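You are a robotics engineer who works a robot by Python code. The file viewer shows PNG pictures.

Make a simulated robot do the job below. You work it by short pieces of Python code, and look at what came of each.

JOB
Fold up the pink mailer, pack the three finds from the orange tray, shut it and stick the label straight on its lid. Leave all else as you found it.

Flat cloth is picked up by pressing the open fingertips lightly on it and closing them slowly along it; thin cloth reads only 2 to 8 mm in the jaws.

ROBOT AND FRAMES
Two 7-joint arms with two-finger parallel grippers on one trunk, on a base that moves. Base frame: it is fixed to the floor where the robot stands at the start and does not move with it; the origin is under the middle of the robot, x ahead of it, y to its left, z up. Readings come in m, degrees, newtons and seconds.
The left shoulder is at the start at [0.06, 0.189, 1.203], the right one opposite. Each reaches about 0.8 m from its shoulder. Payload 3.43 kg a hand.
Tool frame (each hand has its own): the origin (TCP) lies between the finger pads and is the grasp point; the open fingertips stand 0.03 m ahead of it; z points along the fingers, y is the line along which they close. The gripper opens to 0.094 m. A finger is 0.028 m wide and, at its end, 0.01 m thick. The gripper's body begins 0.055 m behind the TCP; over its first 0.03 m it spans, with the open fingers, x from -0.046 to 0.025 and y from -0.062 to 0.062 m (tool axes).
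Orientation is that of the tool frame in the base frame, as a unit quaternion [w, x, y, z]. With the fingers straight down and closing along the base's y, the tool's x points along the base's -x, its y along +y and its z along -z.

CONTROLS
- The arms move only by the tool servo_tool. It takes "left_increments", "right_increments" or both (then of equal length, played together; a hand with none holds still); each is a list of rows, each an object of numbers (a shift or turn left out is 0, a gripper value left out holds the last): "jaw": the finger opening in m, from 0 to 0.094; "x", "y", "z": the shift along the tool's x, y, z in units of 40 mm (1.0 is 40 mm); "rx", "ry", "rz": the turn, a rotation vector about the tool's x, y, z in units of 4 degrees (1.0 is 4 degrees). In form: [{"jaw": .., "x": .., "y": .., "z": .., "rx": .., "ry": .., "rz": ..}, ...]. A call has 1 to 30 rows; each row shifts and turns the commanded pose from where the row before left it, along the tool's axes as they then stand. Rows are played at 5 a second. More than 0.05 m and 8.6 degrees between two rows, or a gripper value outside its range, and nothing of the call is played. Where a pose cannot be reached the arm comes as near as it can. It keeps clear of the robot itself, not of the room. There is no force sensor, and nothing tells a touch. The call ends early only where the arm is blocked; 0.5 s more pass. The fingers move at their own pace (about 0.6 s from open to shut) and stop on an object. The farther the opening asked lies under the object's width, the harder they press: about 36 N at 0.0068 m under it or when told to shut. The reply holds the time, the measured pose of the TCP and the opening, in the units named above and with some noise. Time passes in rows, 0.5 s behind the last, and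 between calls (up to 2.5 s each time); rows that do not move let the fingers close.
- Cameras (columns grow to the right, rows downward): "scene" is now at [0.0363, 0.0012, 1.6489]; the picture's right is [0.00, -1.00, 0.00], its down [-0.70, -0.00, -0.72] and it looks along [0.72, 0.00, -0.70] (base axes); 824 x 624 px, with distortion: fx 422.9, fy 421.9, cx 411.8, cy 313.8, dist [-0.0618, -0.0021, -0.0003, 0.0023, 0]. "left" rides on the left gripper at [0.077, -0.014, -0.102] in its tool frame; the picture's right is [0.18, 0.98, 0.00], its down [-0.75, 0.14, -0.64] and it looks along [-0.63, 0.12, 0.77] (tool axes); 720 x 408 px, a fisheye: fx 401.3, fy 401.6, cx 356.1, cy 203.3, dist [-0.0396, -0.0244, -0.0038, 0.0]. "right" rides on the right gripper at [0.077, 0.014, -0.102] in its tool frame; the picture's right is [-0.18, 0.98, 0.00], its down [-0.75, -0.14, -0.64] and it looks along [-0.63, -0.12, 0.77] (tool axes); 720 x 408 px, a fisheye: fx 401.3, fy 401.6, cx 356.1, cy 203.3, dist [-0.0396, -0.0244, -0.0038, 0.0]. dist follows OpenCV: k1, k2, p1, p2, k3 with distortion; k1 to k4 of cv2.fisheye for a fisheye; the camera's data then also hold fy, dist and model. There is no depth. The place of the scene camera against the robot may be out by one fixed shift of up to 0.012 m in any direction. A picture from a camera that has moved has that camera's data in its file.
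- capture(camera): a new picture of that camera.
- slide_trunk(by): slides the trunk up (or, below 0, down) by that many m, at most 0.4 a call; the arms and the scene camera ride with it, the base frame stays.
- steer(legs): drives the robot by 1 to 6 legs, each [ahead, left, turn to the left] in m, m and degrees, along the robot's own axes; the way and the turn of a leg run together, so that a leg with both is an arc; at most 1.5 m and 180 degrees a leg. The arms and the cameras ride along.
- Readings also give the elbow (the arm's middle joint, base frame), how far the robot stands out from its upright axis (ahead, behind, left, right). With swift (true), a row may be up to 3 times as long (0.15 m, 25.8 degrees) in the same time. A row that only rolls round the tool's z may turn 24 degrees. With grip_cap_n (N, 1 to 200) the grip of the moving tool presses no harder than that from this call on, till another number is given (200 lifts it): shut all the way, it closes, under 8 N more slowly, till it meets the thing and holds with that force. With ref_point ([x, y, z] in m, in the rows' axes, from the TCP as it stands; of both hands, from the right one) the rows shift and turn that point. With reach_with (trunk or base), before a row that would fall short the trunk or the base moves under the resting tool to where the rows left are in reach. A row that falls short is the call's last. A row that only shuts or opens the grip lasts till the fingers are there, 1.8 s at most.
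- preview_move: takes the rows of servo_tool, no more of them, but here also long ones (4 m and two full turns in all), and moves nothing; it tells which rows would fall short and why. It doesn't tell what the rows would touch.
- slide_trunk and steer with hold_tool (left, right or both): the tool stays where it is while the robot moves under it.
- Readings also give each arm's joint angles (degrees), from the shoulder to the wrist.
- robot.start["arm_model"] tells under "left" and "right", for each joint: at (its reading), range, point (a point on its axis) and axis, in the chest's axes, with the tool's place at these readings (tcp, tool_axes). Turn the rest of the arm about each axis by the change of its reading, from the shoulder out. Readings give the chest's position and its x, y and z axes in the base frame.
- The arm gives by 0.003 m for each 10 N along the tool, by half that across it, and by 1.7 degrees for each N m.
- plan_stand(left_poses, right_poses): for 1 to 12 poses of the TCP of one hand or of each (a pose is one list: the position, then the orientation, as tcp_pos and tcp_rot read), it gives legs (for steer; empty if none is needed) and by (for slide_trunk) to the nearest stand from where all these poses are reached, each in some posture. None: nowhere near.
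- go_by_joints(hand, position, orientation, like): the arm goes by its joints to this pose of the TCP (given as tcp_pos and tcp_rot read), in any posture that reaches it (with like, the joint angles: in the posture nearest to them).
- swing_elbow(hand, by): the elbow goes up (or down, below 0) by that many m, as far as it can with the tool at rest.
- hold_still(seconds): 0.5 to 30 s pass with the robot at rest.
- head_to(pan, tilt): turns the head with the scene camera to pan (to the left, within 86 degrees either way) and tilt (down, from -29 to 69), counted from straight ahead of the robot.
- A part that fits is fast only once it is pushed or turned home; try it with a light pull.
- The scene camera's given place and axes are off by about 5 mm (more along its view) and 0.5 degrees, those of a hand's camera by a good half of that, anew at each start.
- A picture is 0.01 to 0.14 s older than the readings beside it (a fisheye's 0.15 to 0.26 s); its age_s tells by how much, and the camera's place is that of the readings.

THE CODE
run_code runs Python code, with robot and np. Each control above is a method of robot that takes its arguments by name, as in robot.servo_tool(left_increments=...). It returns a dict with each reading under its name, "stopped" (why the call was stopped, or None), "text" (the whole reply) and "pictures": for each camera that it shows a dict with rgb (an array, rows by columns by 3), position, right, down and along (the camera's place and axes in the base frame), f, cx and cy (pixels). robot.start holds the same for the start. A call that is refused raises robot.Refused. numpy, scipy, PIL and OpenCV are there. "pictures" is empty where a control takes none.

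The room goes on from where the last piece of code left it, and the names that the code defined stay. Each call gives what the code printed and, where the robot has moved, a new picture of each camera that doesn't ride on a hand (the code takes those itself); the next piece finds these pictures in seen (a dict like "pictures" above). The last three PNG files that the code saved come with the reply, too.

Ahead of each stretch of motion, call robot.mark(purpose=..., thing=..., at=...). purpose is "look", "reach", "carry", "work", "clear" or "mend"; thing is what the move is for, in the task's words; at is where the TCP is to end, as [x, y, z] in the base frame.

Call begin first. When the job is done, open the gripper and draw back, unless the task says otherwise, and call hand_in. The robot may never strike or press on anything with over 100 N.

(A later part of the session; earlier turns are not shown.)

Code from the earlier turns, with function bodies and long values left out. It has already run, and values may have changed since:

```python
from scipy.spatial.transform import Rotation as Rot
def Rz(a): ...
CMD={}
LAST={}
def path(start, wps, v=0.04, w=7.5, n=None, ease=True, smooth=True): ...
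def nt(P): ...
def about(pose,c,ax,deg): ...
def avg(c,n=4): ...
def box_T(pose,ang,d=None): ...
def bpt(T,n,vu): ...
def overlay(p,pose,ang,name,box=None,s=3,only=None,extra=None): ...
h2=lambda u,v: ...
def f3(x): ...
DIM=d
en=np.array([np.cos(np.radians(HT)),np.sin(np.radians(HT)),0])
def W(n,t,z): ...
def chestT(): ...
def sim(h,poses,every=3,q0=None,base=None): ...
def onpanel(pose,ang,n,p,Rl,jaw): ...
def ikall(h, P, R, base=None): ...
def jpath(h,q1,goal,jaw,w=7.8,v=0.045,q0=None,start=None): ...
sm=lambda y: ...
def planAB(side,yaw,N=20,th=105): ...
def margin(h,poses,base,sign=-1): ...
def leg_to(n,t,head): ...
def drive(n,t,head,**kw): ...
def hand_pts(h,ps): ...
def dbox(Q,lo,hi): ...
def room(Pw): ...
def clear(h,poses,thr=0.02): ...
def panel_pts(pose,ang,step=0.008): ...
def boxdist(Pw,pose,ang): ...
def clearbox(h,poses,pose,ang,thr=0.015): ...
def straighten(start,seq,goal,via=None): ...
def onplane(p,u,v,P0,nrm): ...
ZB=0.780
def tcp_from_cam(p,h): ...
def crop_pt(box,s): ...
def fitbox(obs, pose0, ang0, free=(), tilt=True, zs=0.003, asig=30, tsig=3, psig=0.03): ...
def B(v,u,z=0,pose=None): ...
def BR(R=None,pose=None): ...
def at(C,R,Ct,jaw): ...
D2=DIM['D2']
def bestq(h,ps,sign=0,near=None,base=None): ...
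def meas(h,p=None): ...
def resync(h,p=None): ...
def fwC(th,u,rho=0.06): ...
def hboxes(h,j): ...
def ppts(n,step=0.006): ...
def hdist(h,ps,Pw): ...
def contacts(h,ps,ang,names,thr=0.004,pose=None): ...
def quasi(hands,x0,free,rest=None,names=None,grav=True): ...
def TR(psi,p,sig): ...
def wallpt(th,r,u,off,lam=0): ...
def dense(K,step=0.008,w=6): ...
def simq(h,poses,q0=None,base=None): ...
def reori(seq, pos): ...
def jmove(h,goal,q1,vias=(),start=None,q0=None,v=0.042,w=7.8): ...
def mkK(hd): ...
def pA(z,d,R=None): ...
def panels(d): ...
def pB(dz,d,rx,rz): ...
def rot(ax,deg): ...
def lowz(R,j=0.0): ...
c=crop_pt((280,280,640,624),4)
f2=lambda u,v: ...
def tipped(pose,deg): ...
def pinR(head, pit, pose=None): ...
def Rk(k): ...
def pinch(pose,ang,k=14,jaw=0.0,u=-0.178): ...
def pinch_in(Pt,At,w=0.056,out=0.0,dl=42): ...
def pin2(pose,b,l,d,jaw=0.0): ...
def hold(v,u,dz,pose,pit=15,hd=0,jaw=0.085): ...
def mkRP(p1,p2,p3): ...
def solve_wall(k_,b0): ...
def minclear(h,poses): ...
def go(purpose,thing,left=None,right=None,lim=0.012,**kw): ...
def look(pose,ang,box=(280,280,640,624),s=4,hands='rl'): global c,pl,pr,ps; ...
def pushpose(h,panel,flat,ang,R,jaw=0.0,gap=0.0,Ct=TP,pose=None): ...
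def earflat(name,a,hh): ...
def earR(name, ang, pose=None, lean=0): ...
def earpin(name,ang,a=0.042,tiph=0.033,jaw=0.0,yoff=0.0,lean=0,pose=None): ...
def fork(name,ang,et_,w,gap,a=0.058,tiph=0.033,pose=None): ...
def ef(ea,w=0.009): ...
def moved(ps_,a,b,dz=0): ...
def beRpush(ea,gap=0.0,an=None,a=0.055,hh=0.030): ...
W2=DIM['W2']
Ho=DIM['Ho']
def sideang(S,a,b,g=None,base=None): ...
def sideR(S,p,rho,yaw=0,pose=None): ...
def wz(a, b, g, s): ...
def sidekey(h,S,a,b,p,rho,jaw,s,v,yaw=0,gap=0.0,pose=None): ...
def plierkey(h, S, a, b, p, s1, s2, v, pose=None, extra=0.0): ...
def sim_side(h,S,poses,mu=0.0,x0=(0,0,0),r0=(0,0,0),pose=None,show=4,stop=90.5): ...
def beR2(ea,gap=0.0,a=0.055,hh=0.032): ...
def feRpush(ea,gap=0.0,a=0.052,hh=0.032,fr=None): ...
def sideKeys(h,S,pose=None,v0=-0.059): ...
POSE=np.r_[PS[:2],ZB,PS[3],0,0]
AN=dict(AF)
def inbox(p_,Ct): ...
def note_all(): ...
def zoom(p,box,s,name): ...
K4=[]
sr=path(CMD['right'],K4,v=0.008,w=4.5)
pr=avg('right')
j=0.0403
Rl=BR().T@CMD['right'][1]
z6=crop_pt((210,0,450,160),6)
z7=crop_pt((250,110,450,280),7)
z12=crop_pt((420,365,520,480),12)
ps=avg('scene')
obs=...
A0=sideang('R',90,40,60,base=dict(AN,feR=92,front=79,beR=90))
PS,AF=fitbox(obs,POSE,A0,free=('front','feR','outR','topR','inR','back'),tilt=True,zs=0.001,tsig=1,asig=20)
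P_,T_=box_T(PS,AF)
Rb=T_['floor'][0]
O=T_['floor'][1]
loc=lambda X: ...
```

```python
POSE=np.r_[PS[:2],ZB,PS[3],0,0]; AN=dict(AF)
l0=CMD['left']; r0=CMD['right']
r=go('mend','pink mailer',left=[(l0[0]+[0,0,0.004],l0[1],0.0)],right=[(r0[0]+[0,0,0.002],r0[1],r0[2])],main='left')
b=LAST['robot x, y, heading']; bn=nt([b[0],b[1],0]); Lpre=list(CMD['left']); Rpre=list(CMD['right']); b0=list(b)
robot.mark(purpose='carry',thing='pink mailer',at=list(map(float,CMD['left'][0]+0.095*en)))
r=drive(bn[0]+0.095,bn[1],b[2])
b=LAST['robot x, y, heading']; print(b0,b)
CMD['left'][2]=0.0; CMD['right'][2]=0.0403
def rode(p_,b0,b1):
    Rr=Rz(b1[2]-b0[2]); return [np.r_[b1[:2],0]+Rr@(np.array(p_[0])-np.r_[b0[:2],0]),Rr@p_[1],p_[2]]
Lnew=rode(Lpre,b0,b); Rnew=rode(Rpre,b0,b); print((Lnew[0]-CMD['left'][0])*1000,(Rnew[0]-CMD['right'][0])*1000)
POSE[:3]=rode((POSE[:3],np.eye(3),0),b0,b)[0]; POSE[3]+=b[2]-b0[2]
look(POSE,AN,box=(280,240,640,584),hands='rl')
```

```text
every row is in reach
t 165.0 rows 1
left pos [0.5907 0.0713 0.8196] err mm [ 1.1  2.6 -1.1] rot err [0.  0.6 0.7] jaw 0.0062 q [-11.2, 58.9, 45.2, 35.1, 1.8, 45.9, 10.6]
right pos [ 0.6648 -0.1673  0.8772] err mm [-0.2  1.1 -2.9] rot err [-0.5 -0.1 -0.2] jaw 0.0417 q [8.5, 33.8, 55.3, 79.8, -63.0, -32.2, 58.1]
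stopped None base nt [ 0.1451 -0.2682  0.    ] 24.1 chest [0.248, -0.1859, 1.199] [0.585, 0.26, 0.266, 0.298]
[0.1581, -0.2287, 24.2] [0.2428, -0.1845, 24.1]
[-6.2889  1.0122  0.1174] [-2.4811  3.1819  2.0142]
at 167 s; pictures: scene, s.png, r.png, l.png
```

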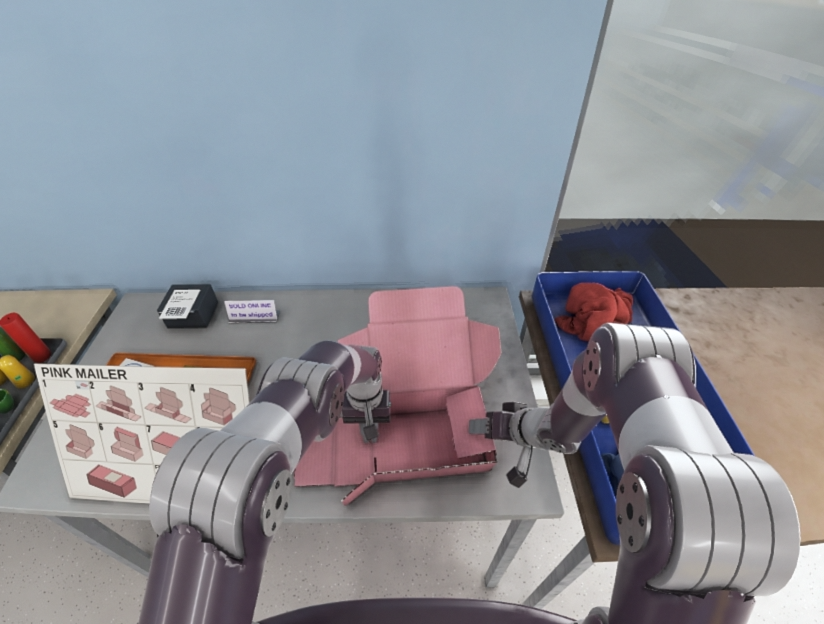

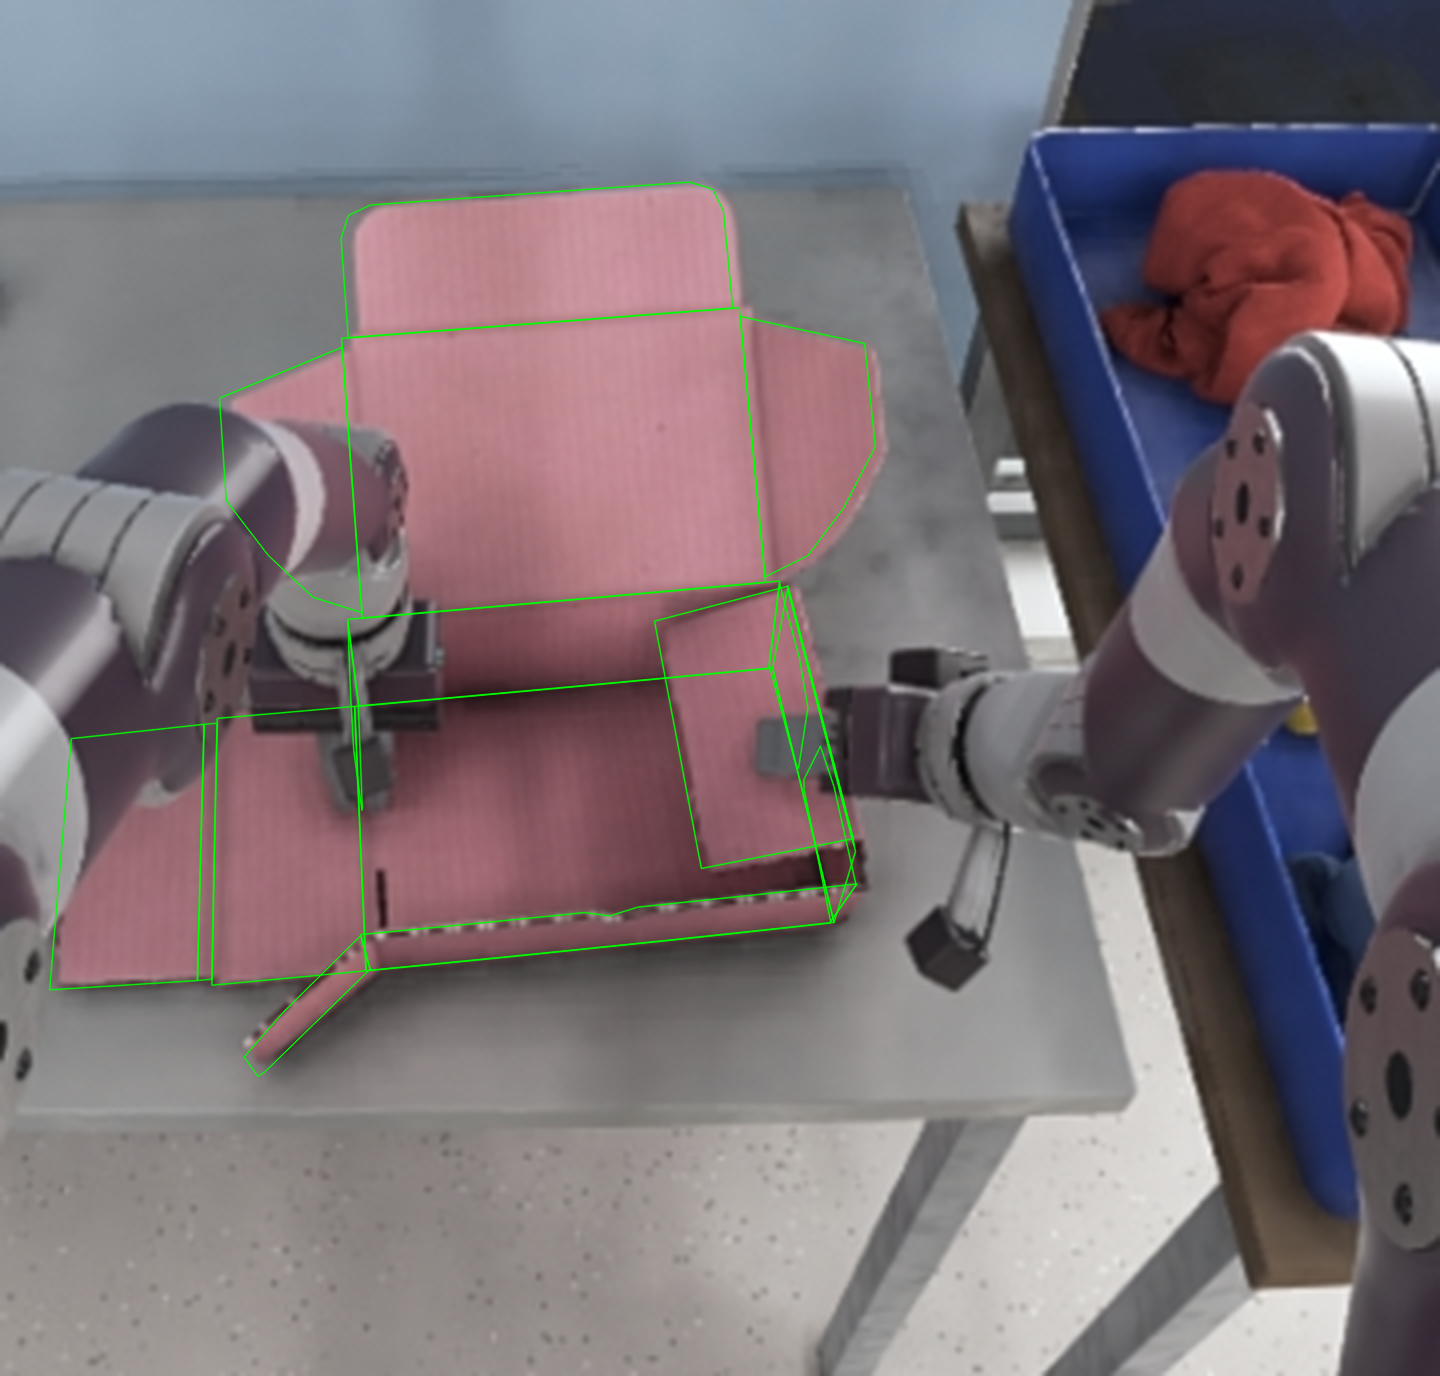

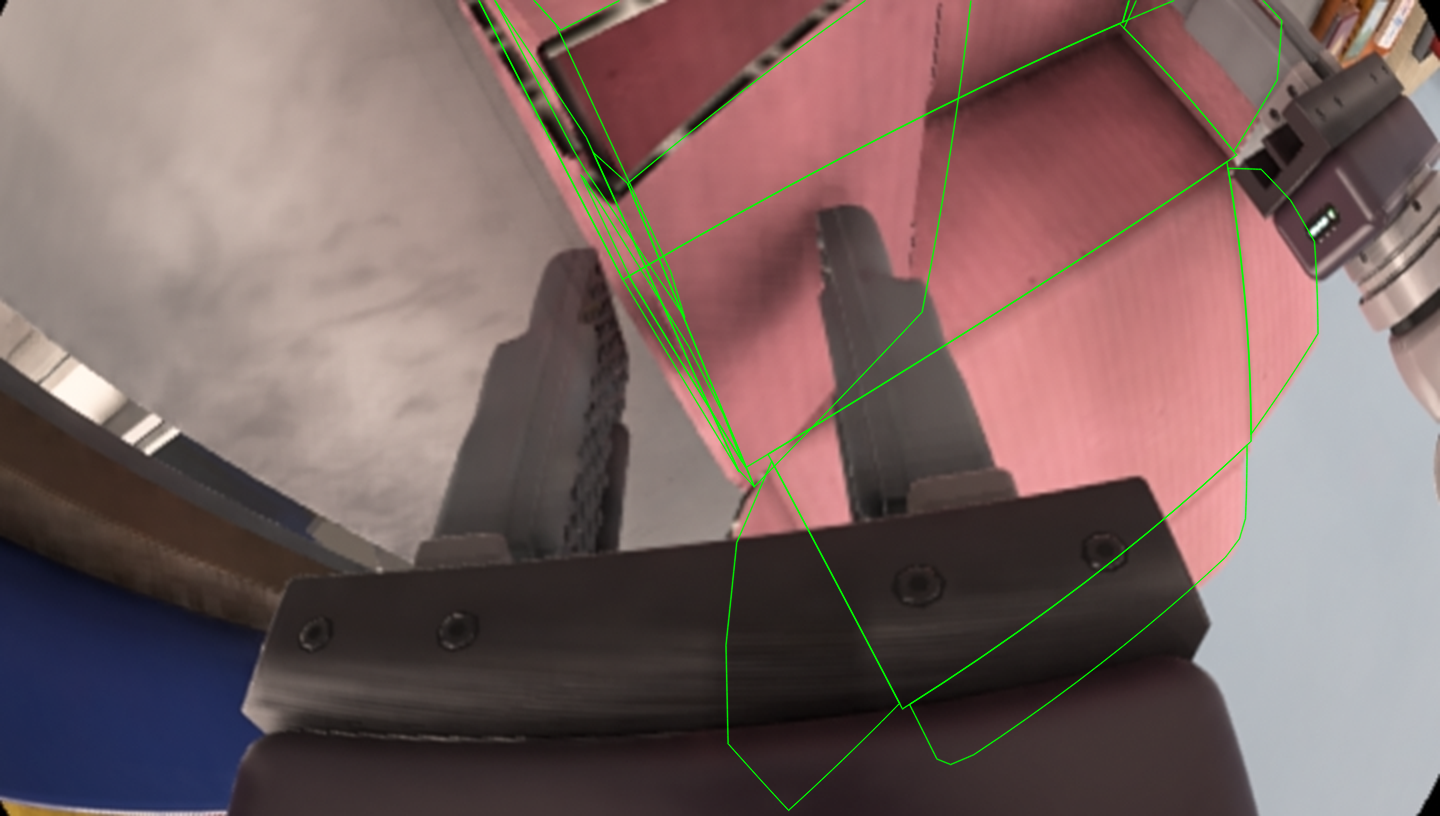

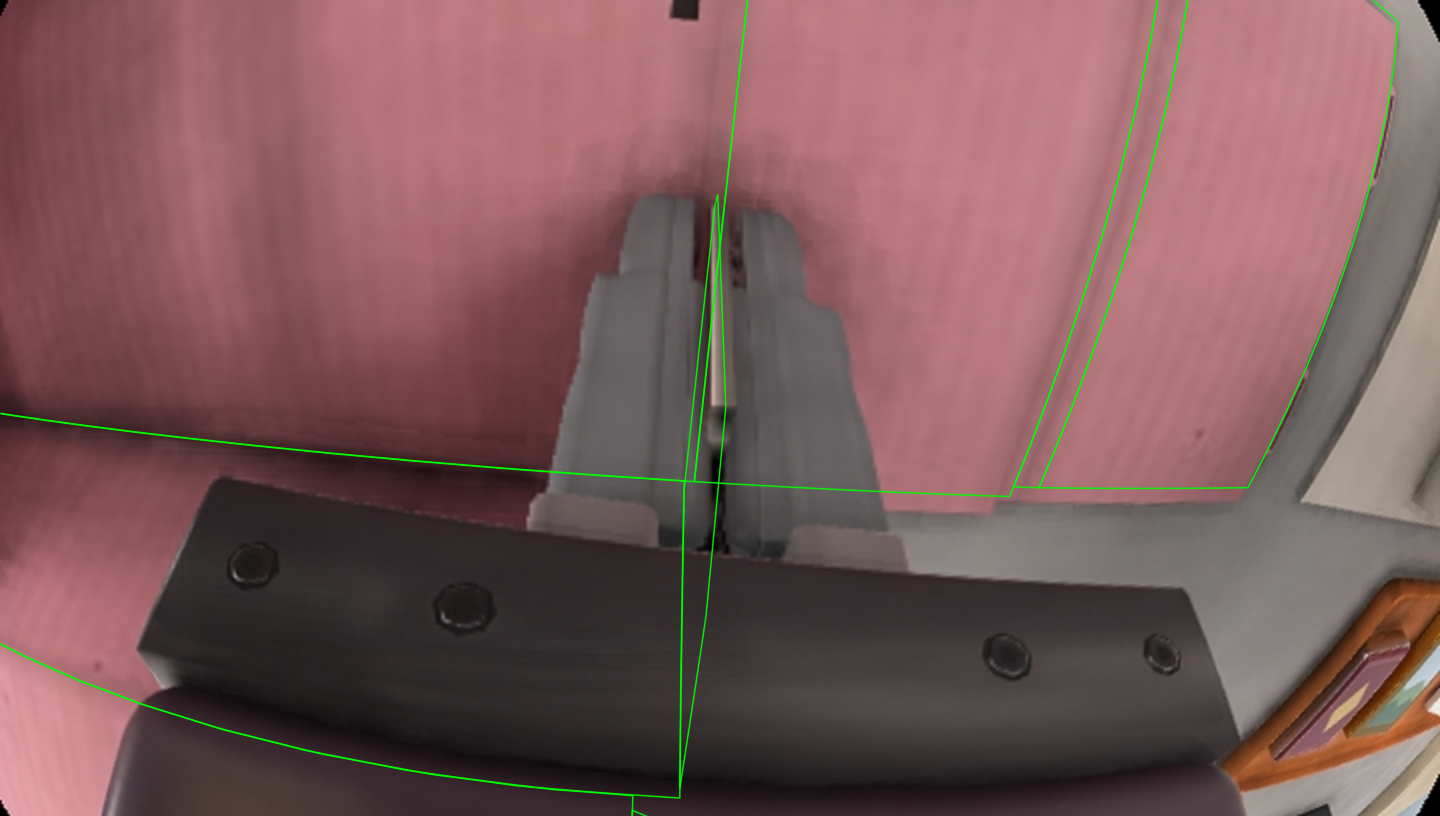

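```python
def measN(h,n=8):
    M=[meas(h) for _ in range(n)]; P=np.array([m[0] for m in M]); R=Rot.from_matrix(np.array([m[1] for m in M])).mean().as_matrix()
    return P.mean(0),R,P.std(0)
for h in ('left','right'):
    p_,R_,sd=measN(h); print(h,np.round(p_,4),np.round(sd*1000,1),np.round((p_-CMD[h][0])*1000,1)); CMD[h][0]=p_; CMD[h][1]=R_
ps=avg('scene');pl=avg('left');pr=avg('right')
obs=[(pr,'outR',1,h2(570,152)),(pr,'topR',1,h2(613,198)),(pr,'inR',('l',0,1),h2(830,5)),(pr,'feR',5,h2(545,50)),(pr,'inR',('l',1,2),h2(923,130)),(pr,'back',[D2+DIM['Hb'],0.1211],h2(1237,160)),
 (ps,'inR',2,c(664,623)),(ps,'inR',1,c(712,867)),(ps,'front',5,c(864,884)),(ps,'front',1,c(366,935)),(ps,'floor',[-D2,-W2],c(848,920)),(ps,'inL',1,c(62,984)),(ps,'outL',1,c(220,980)),(ps,'feL',3,c(248,1042)),(ps,'lid',2,c(751,309)),
 (pl,'inL',2,h2(1241,499)),(pl,'outL',2,h2(990,512)),(pl,'inL',1,h2(1400,22))]
PS,AF=fitbox(obs,POSE,AN,free=('front','feR','feL','outR','topR','inR','back','lid'),tilt=True,zs=0.002,tsig=2,asig=10)
```

```text
left [0.6808 0.1105 0.8197] [0. 0. 0.] [-0.3 -0.6 -0.9]
right [ 0.7522 -0.1277  0.8773] [0. 0. 0.] [-0.1  0.6 -0.8]
[[-0.1, -0.1], [0.3, 0.7], [0.6, 0.0], [-1.0, 0.1], [0.7, 0.0], [0.8, 0.4], [0.3, 0.6], [-0.4, 1.6], [-0.2, -1.1], [-0.2, -2.3], [-1.8, 0.6], [-1.9, -0.3], [-0.8, -0.1], [-0.7, 0.6], [-0.0, -0.2], [-0.9, 0.1], [2.5, -2.1], [-1.2, 2.1]]
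nt [ 0.6527 -0.3057  0.7832] skew 4.7 tilt [-0.2 -0.1] {'front': (80.2, 0.2), 'feR': (90.4, 10.0), 'feL': (-37.6, 1.2), 'outR': (89.8, 0.2), 'topR': (12.5, 1.9), 'inR': (97.4, 1.8), 'back': (86.8, 0.7), 'lid': (-48.1, 2.8)}
at 167 s; pictures: none, as the robot has not moved
```

```python
POSE=np.r_[PS[:2],ZB,PS[3],0,0]; AN=dict(AF)
def plier2(h,S,a,b,g,p,s1,s2,v,pose=None,extra=0.0):
    sg=1 if S=='R' else -1; nrm=lambda x:np.array([np.sin(np.radians(x)),-np.cos(np.radians(x))])
    A=wz(a,b,g,s1)+0.0012*nrm(a+b+g); Bo=np.array([W2,0])+(Ho-s2)*np.array([np.cos(np.radians(a)),np.sin(np.radians(a))])+0.0012*nrm(a)
    d=A-Bo; rho=np.degrees(np.arctan2(d[1],-d[0])); jaw=np.linalg.norm(d)+extra; m=(A+Bo)/2
    R=sideR(S,p,rho,0,pose); return at(B(v,-sg*m[0],m[1],pose),R,(0.014,0,0.03),jaw)
ax=BR()[:,1]; fc=B(-D2,0,-0.0012); crL=B(D2,0.121,0.003)
TILT=3.5
tl=lambda p_,f=1.0:about(p_,fc,ax,-TILT*f)
l0=CMD['left']; Rl=BR().T@l0[1]; lean=np.degrees(np.arctan2(-Rl[0,2],-Rl[2,2])); print('lean',lean,np.round(Rl,3))
Lu=about(l0,crL,ax,-lean); print('upright z',Lu[0][2]); Lu=(np.r_[Lu[0][:2],0.8132],Lu[1],0.0)
Lt=tl(Lu); Lt=(Lt[0]+[0,0,-0.0028],Lt[1],0.0)
print('now inner',inbox(CMD['right'],(0.014,0.0208,0.03)),'outer',inbox(CMD['right'],(0.014,-0.0208,0.03)))
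Ka=plier2('right','R',89,12,76,29,0.038,0.027,-0.030); Kb=plier2('right','R',87,12,58,29,0.040,0.034,-0.030)
for k_ in (Ka,Kb): print(np.round(nt(k_[0]),4),round(k_[2],4),inbox(k_,(0.014,k_[2]/2,0.03)),inbox(k_,(0.014,-k_[2]/2,0.03)))
sr=path(CMD['right'],[Ka,Kb],v=0.012,w=7.5,ease=False); n0=len(sr)
sr+=[tl(Kb,f) for f in (0.3,0.7,1.0)]
sl=[tuple(l0)]*(n0-1)+path(l0,[Lt],n=4,ease=False)
print(n0,{k:round(v,3) for k,v in minclear('right',sr).items() if v<0.03})
r=go('mend','front wall of the pink mailer',left=sl,right=sr,main='left')
PT=np.r_[tl((POSE[:3],np.eye(3)))[0],POSE[3],-TILT,0]
look(PT,sideang('R',87,12,58,base=dict(AN,front=87,back=91)),box=(280,240,640,584),hands='r')
```

```text
lean 5.1853485396122325 [[-0.993  0.076 -0.09 ]
 [ 0.075  0.997  0.009]
 [ 0.091  0.002 -0.996]]
upright z 0.814427458098182
now inner [-0.0276 -0.0861  0.076 ] outer [-0.0268 -0.1239  0.0587]
[ 0.631  -0.436   0.8755] 0.0549 [-0.03   -0.0855  0.0902] [-0.03   -0.1256  0.0527]
[ 0.6316 -0.4443  0.8724] 0.0689 [-0.03   -0.0901  0.1037] [-0.03   -0.127   0.0456]
5 {}
every row is in reach
t 169.3 rows 8
left pos [0.6766 0.1076 0.8196] err mm [ 0.5 -0.3  3.2] rot err [-0.5  0.2 -0.1] jaw 0.0062 q [-12.4, 50.2, 54.4, 40.4, -2.0, 32.0, 14.7]
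right pos [ 0.7541 -0.1474  0.8727] err mm [ 0.5 -0.2 -2.4] rot err [ 0.1 -0.2 -0.1] jaw 0.0685 q [23.5, 56.3, 43.2, 72.3, -87.5, -63.5, 78.3]
at 169 s; pictures: scene, s.png, r.png
```

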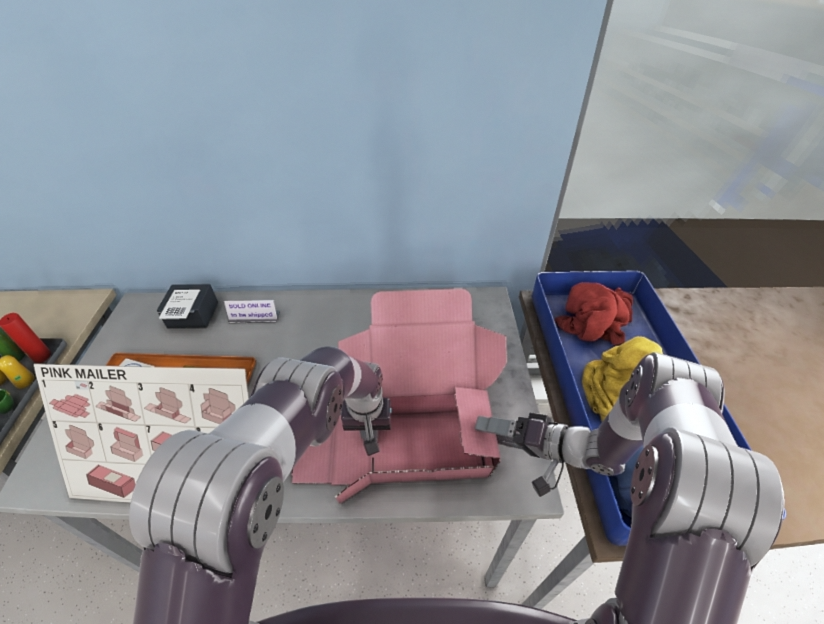

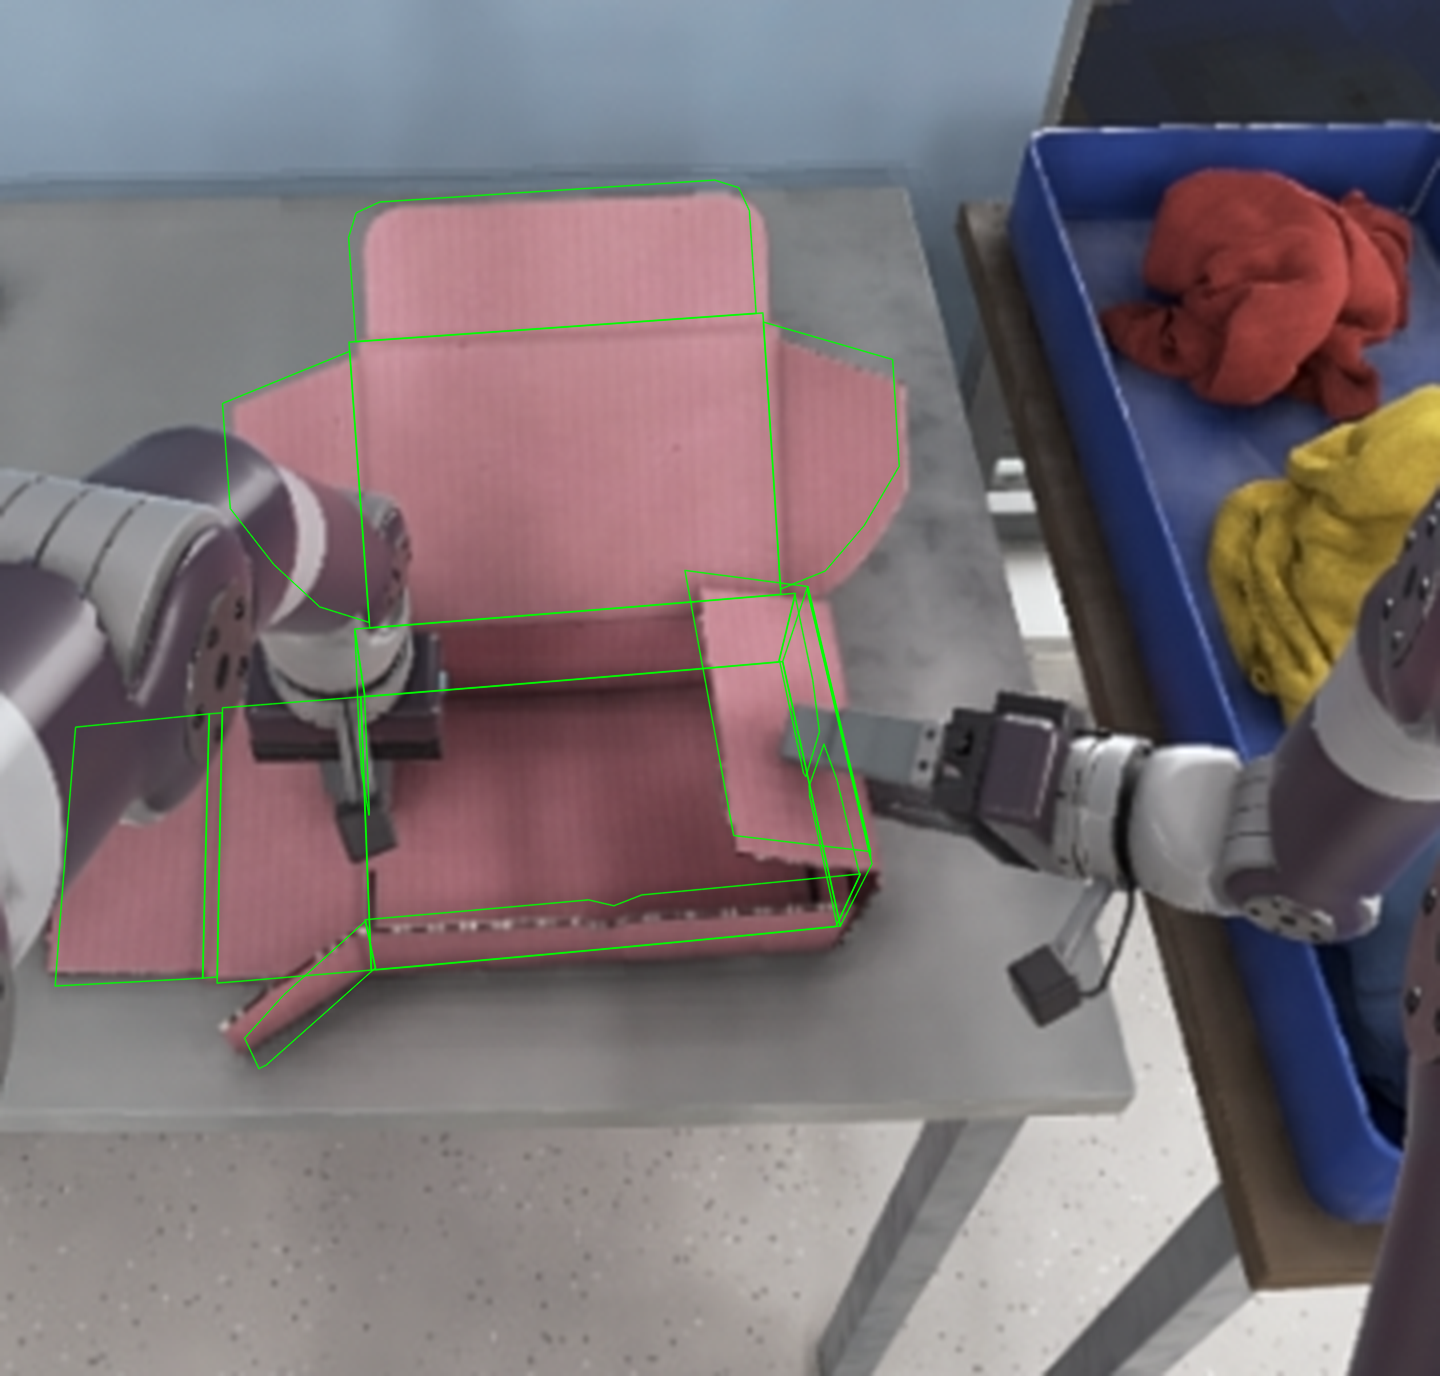

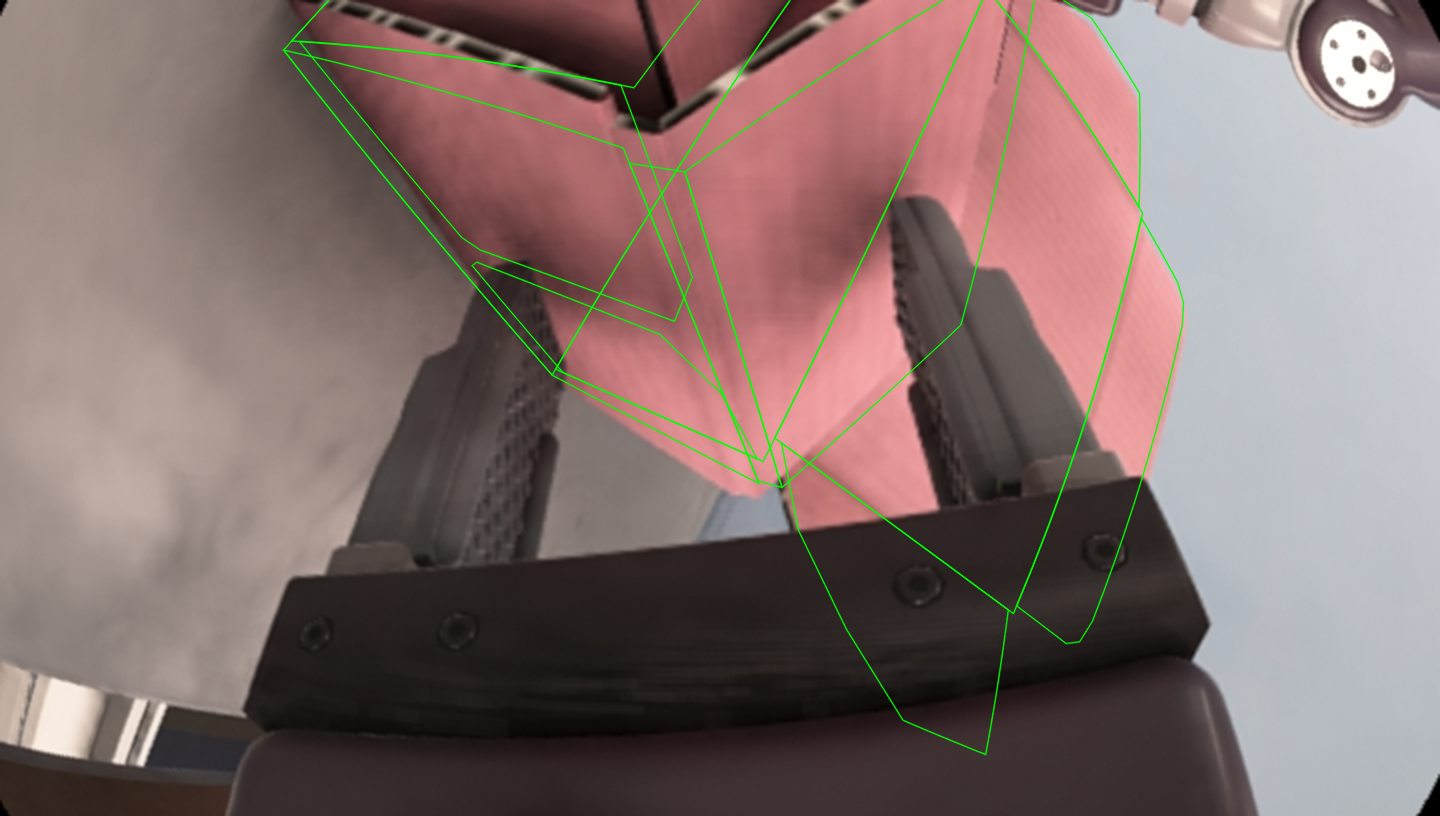

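```python
zoom(ps,(320,440,520,515),7,'s.png'); overlay(pl,PT,sideang('R',87,12,58,base=dict(AN,front=87,back=91)),'l.png',None,2); zoom(pr,(120,0,480,130),4,'r.png')
```

```text
at 169 s; pictures: s.png, l.png, r.png
```

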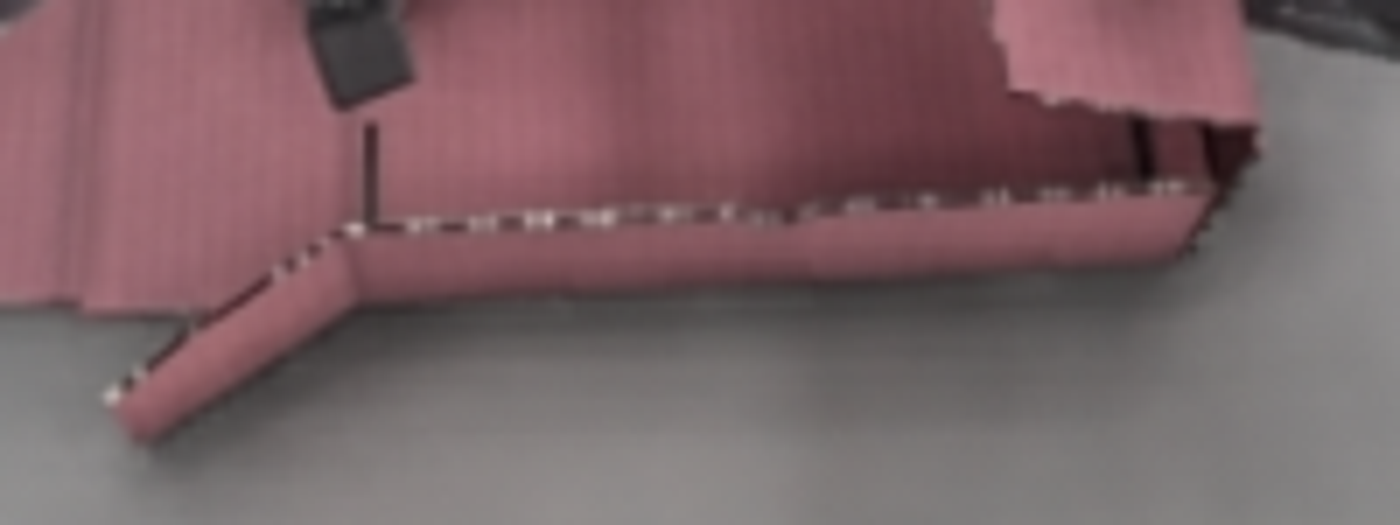

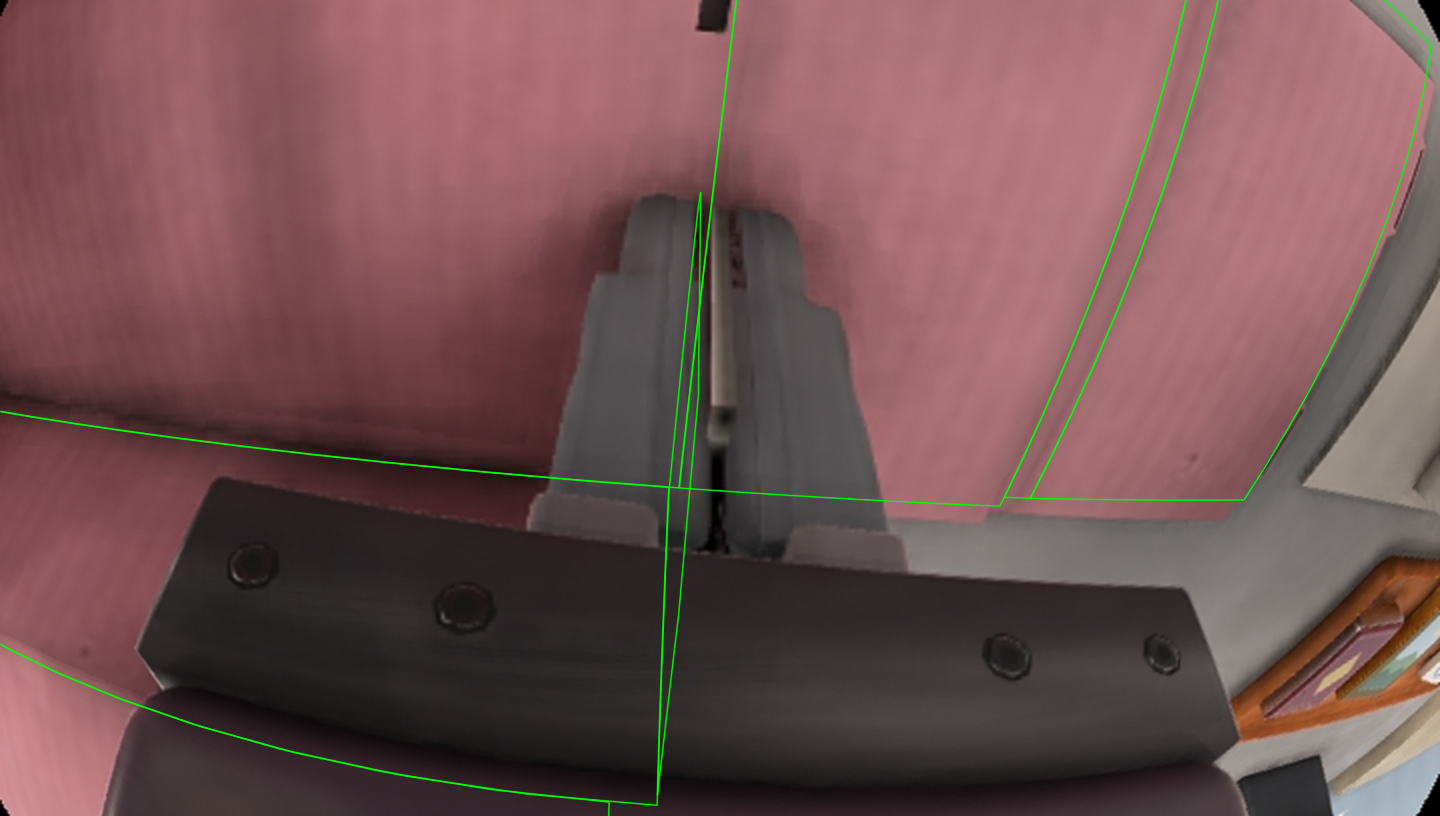

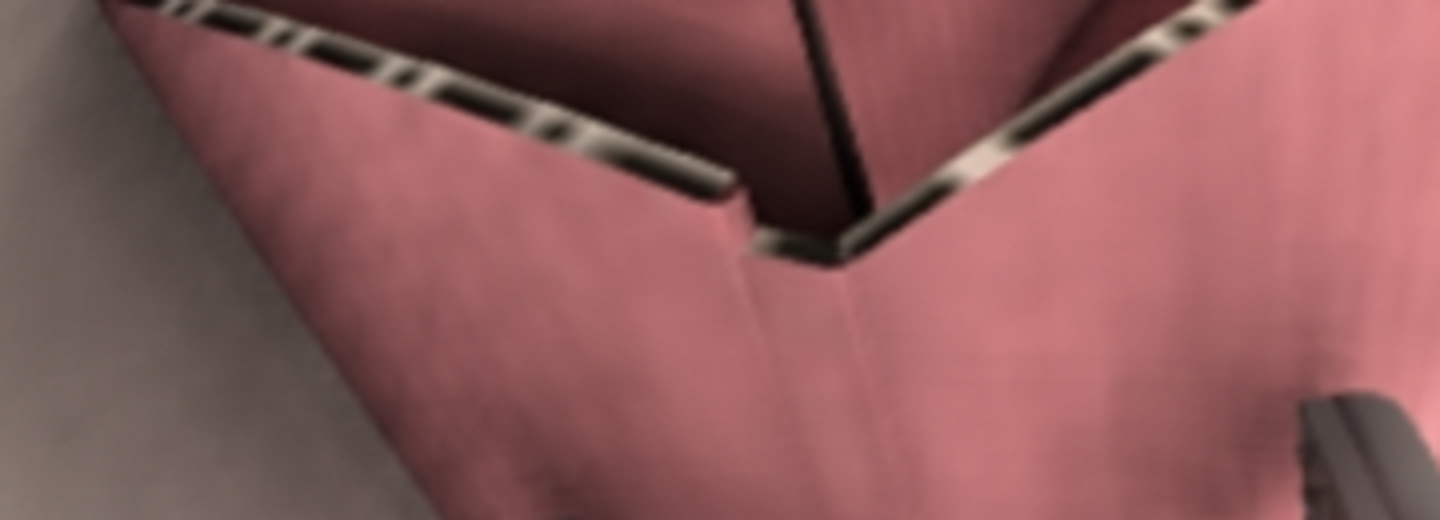

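```python
zs_=crop_pt((320,440,520,515),7); zr=crop_pt((120,0,480,130),4)
obs=[(pr,'outR',1,zr(728,190)),(pr,'outR',('l',0,1),zr(190,10)),(pr,'topR',1,zr(838,255)),(pr,'topR',0,zr(755,242)),(pr,'inR',('l',0,1),zr(1215,10)),(pr,'feR',('l',4,5),zr(830,100)),(pr,'inR',('l',1,2),h2(990,100)),(pr,'outR',2,h2(735,497)),(pr,'outR',3,h2(563,385)),
 (ps,'inR',2,c(703,593)),(ps,'inR',1,zs_(1010,90)),(ps,'outR',1,zs_(1258,148)),(ps,'front',5,zs_(1213,186)),(ps,'front',1,zs_(350,230)),(ps,'floor',[-D2,-W2],zs_(1183,256)),(ps,'floor',[-D2,W2],zs_(357,300)),(ps,'inL',1,c(48,968)),(ps,'outL',1,zs_(82,313)),(ps,'feL',3,zs_(111,396)),(ps,'feL',2,zs_(143,443)),(ps,'lid',2,c(778,327)),
 (pl,'inL',2,h2(1226,519)),(pl,'outL',2,h2(983,521)),(pl,'inL',1,h2(1434,84))]
PS,AF=fitbox(obs,PT,sideang('R',82,20,58,base=dict(AN,front=87,back=91)),free=('front','feR','feL','outR','topR','inR','lid','outL'),tilt=True,zs=0.02,tsig=5,asig=10)
P_,T_=box_T(PS,AF); print('floor corners z',np.round(bpt(T_,'floor',P_['floor'][3])[:,2]-ZB,4),np.round(P_['floor'][3],2).tolist()); print('feL z',np.round(bpt(T_,'feL',P_['feL'][3])[:,2]-ZB,4))
Rb=T_['floor'][0]; O=T_['floor'][1]; print('ear',loc(bpt(T_,'feR',P_['feR'][3]))); j=0.0685
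print('fingers',loc(CMD['right'][0]+CMD['right'][1]@np.array([0.014,j/2,0.03])),loc(CMD['right'][0]+CMD['right'][1]@np.array([0.014,-j/2,0.03])))
overlay(ps,PS,AF,'s.png',(280,240,640,584),4); overlay(pr,PS,AF,'r.png',None,2)
```

```text
[[-0.2, 0.3], [-0.8, 0.0], [3.4, 1.3], [-3.7, -3.2], [0.2, 0.0], [0.0, 0.0], [0.2, 0.0], [3.8, 1.2], [-12.0, -8.2], [-0.8, -1.8], [-0.5, 0.5], [-0.2, -0.2], [0.6, -0.1], [-1.7, -0.8], [-0.4, -0.2], [-0.8, -1.1], [-0.4, 0.0], [-0.0, -1.5], [-0.4, 1.0], [-1.0, -0.1], [0.0, -0.7], [-1.2, 0.7], [0.4, -0.5], [0.5, -0.8]]
nt [ 0.6475 -0.3046  0.7857] skew 1.9 tilt [-3.2  0.2] {'front': (82.7, 0.7), 'feR': (92.4, 2.7), 'feL': (-33.2, 1.0), 'outR': (82.6, 0.4), 'topR': (7.1, 2.9), 'inR': (71.8, 2.8), 'lid': (-50.2, 3.6), 'outL': (-0.4, 0.7)}
floor corners z [0.0016 0.0106 0.0098 0.0008] [[-0.08, 0.12], [0.08, 0.12], [0.08, -0.12], [-0.08, -0.12]]
feL z [ 0.0045 -0.0025  0.0011  0.0557  0.069   0.0769]
ear [[-0.0799 -0.1211  0.003 ]
 [-0.0089 -0.1181  0.0121]
 [-0.0055 -0.1179  0.0166]
 [-0.0126 -0.1179  0.0717]
 [-0.0388 -0.119   0.0794]
 [-0.0893 -0.1211  0.0759]]
fingers [-0.0211 -0.0928  0.1023] [-0.0191 -0.1295  0.0445]
at 169 s; pictures: s.png, r.png
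```

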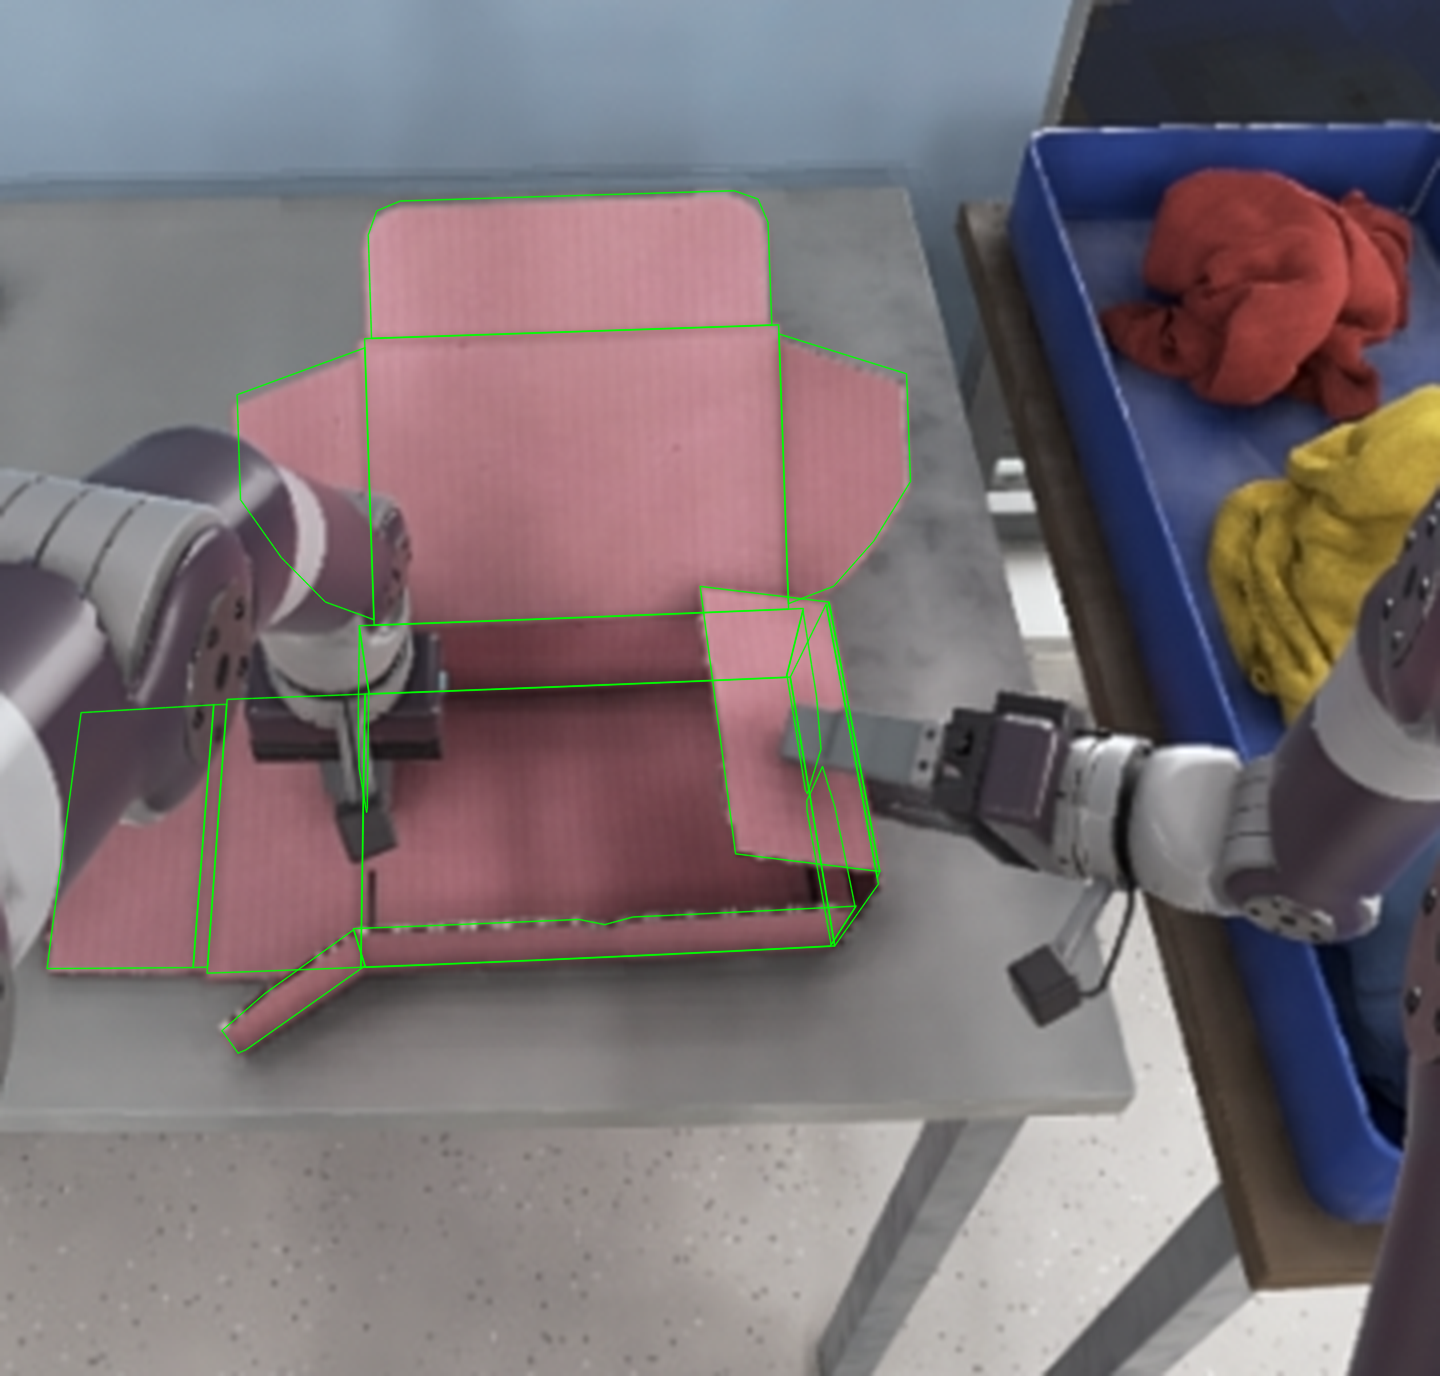

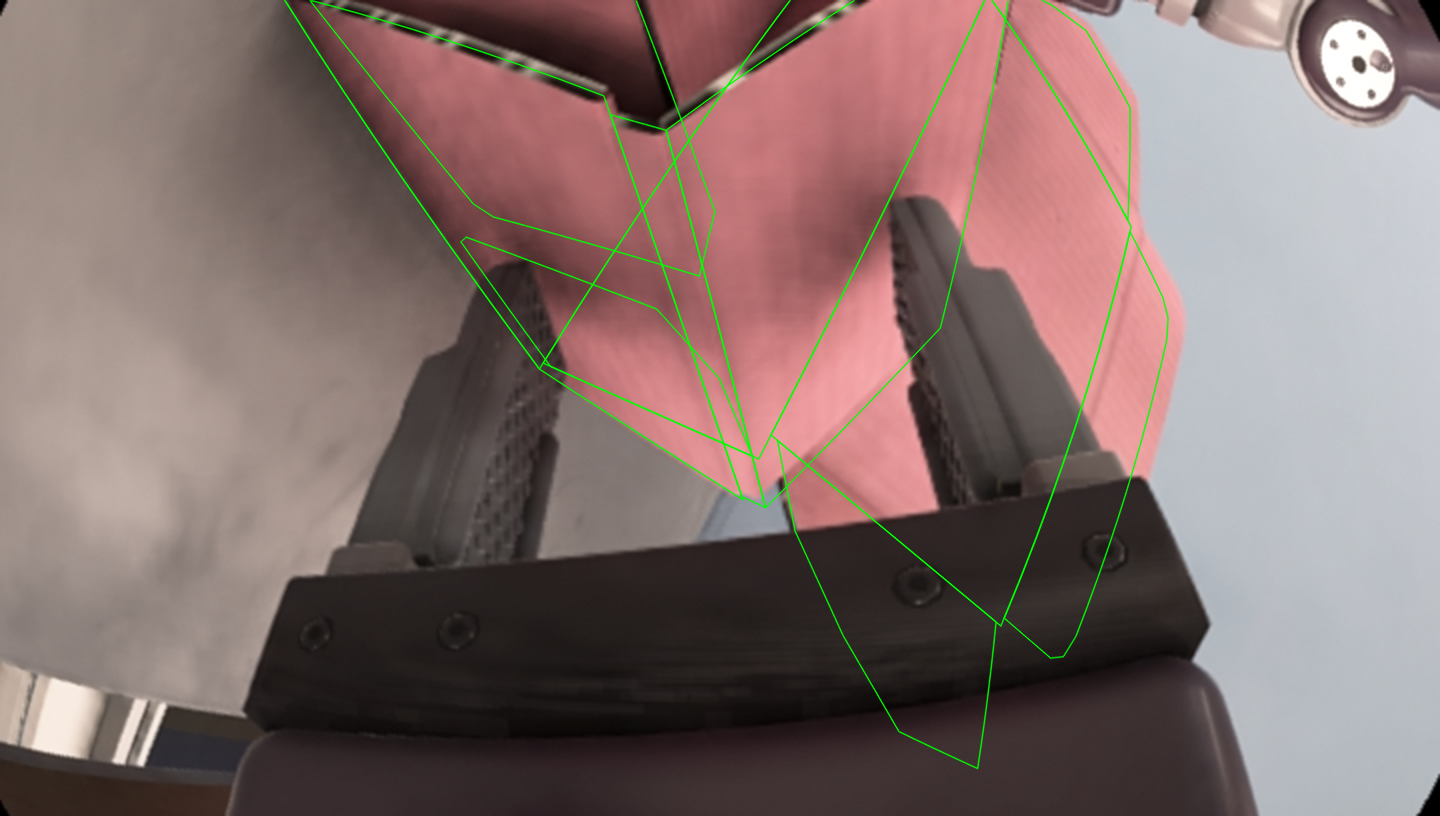

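```python
P_,T_=box_T(PS,AF); fc=bpt(T_,'floor',[-D2,0,-0.0012])[0]; ax=T_['floor'][0][:,1]*[1,1,0]; ax/=np.linalg.norm(ax)
t2=lambda p_,f=1.0:about(p_,fc,ax,-5.0*f)
PT=np.r_[t2((PS[:3],np.eye(3)))[0],PS[3],PS[4]-5.0,0]
def tf(p_,full):
    flat=np.r_[full[:2],ZB,full[3],0,0]; Rf=box_T(full,{})[1]['floor'][0]@Rz(-full[3])
    return (np.array(full[:3])+Rf@(p_[0]-flat[:3]),Rf@p_[1],p_[2])
def plT(full,*a,**k): return tf(plier2('right','R',*a,pose=np.r_[full[:2],ZB,full[3],0,0],**k),full)
Kc=plT(PT,87,14,68,30,0.040,0.034,-0.024)
sl=[t2(CMD['left'],f) for f in (0.3,0.7,1.0)]
print(np.round((Kc[0]-t2(CMD['right'])[0])*1000,1),Kc[2],np.degrees(Rot.from_matrix(Kc[1]@t2(CMD['right'])[1].T).magnitude()))
sr=path(CMD['right'],[Kc],n=3)
r=go('mend','front wall of the pink mailer',left=sl,right=sr,main='left')
look(PT,sideang('R',87,14,68,base=dict(AF,front=88)),box=(280,240,640,584),hands='r'); zoom(ps,(320,440,520,515),7,'l.png')
```

```text
[-8.   3.3 -0.3] 0.06410780221659779 7.200403432184022
every row is in reach
t 170.9 rows 3
left pos [0.6736 0.1065 0.8265] err mm [0.6 0.2 1.8] rot err [-0.7  0.1 -0. ] jaw 0.0062 q [-13.0, 44.2, 59.6, 43.8, -5.4, 24.6, 18.5]
right pos [ 0.7391 -0.148   0.8766] err mm [ 1.2 -0.3 -2.4] rot err [-0.  -0.2 -0. ] jaw 0.0638 q [22.2, 49.1, 50.9, 77.9, -75.2, -61.9, 62.8]
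at 171 s; pictures: scene, s.png, r.png, l.png
```

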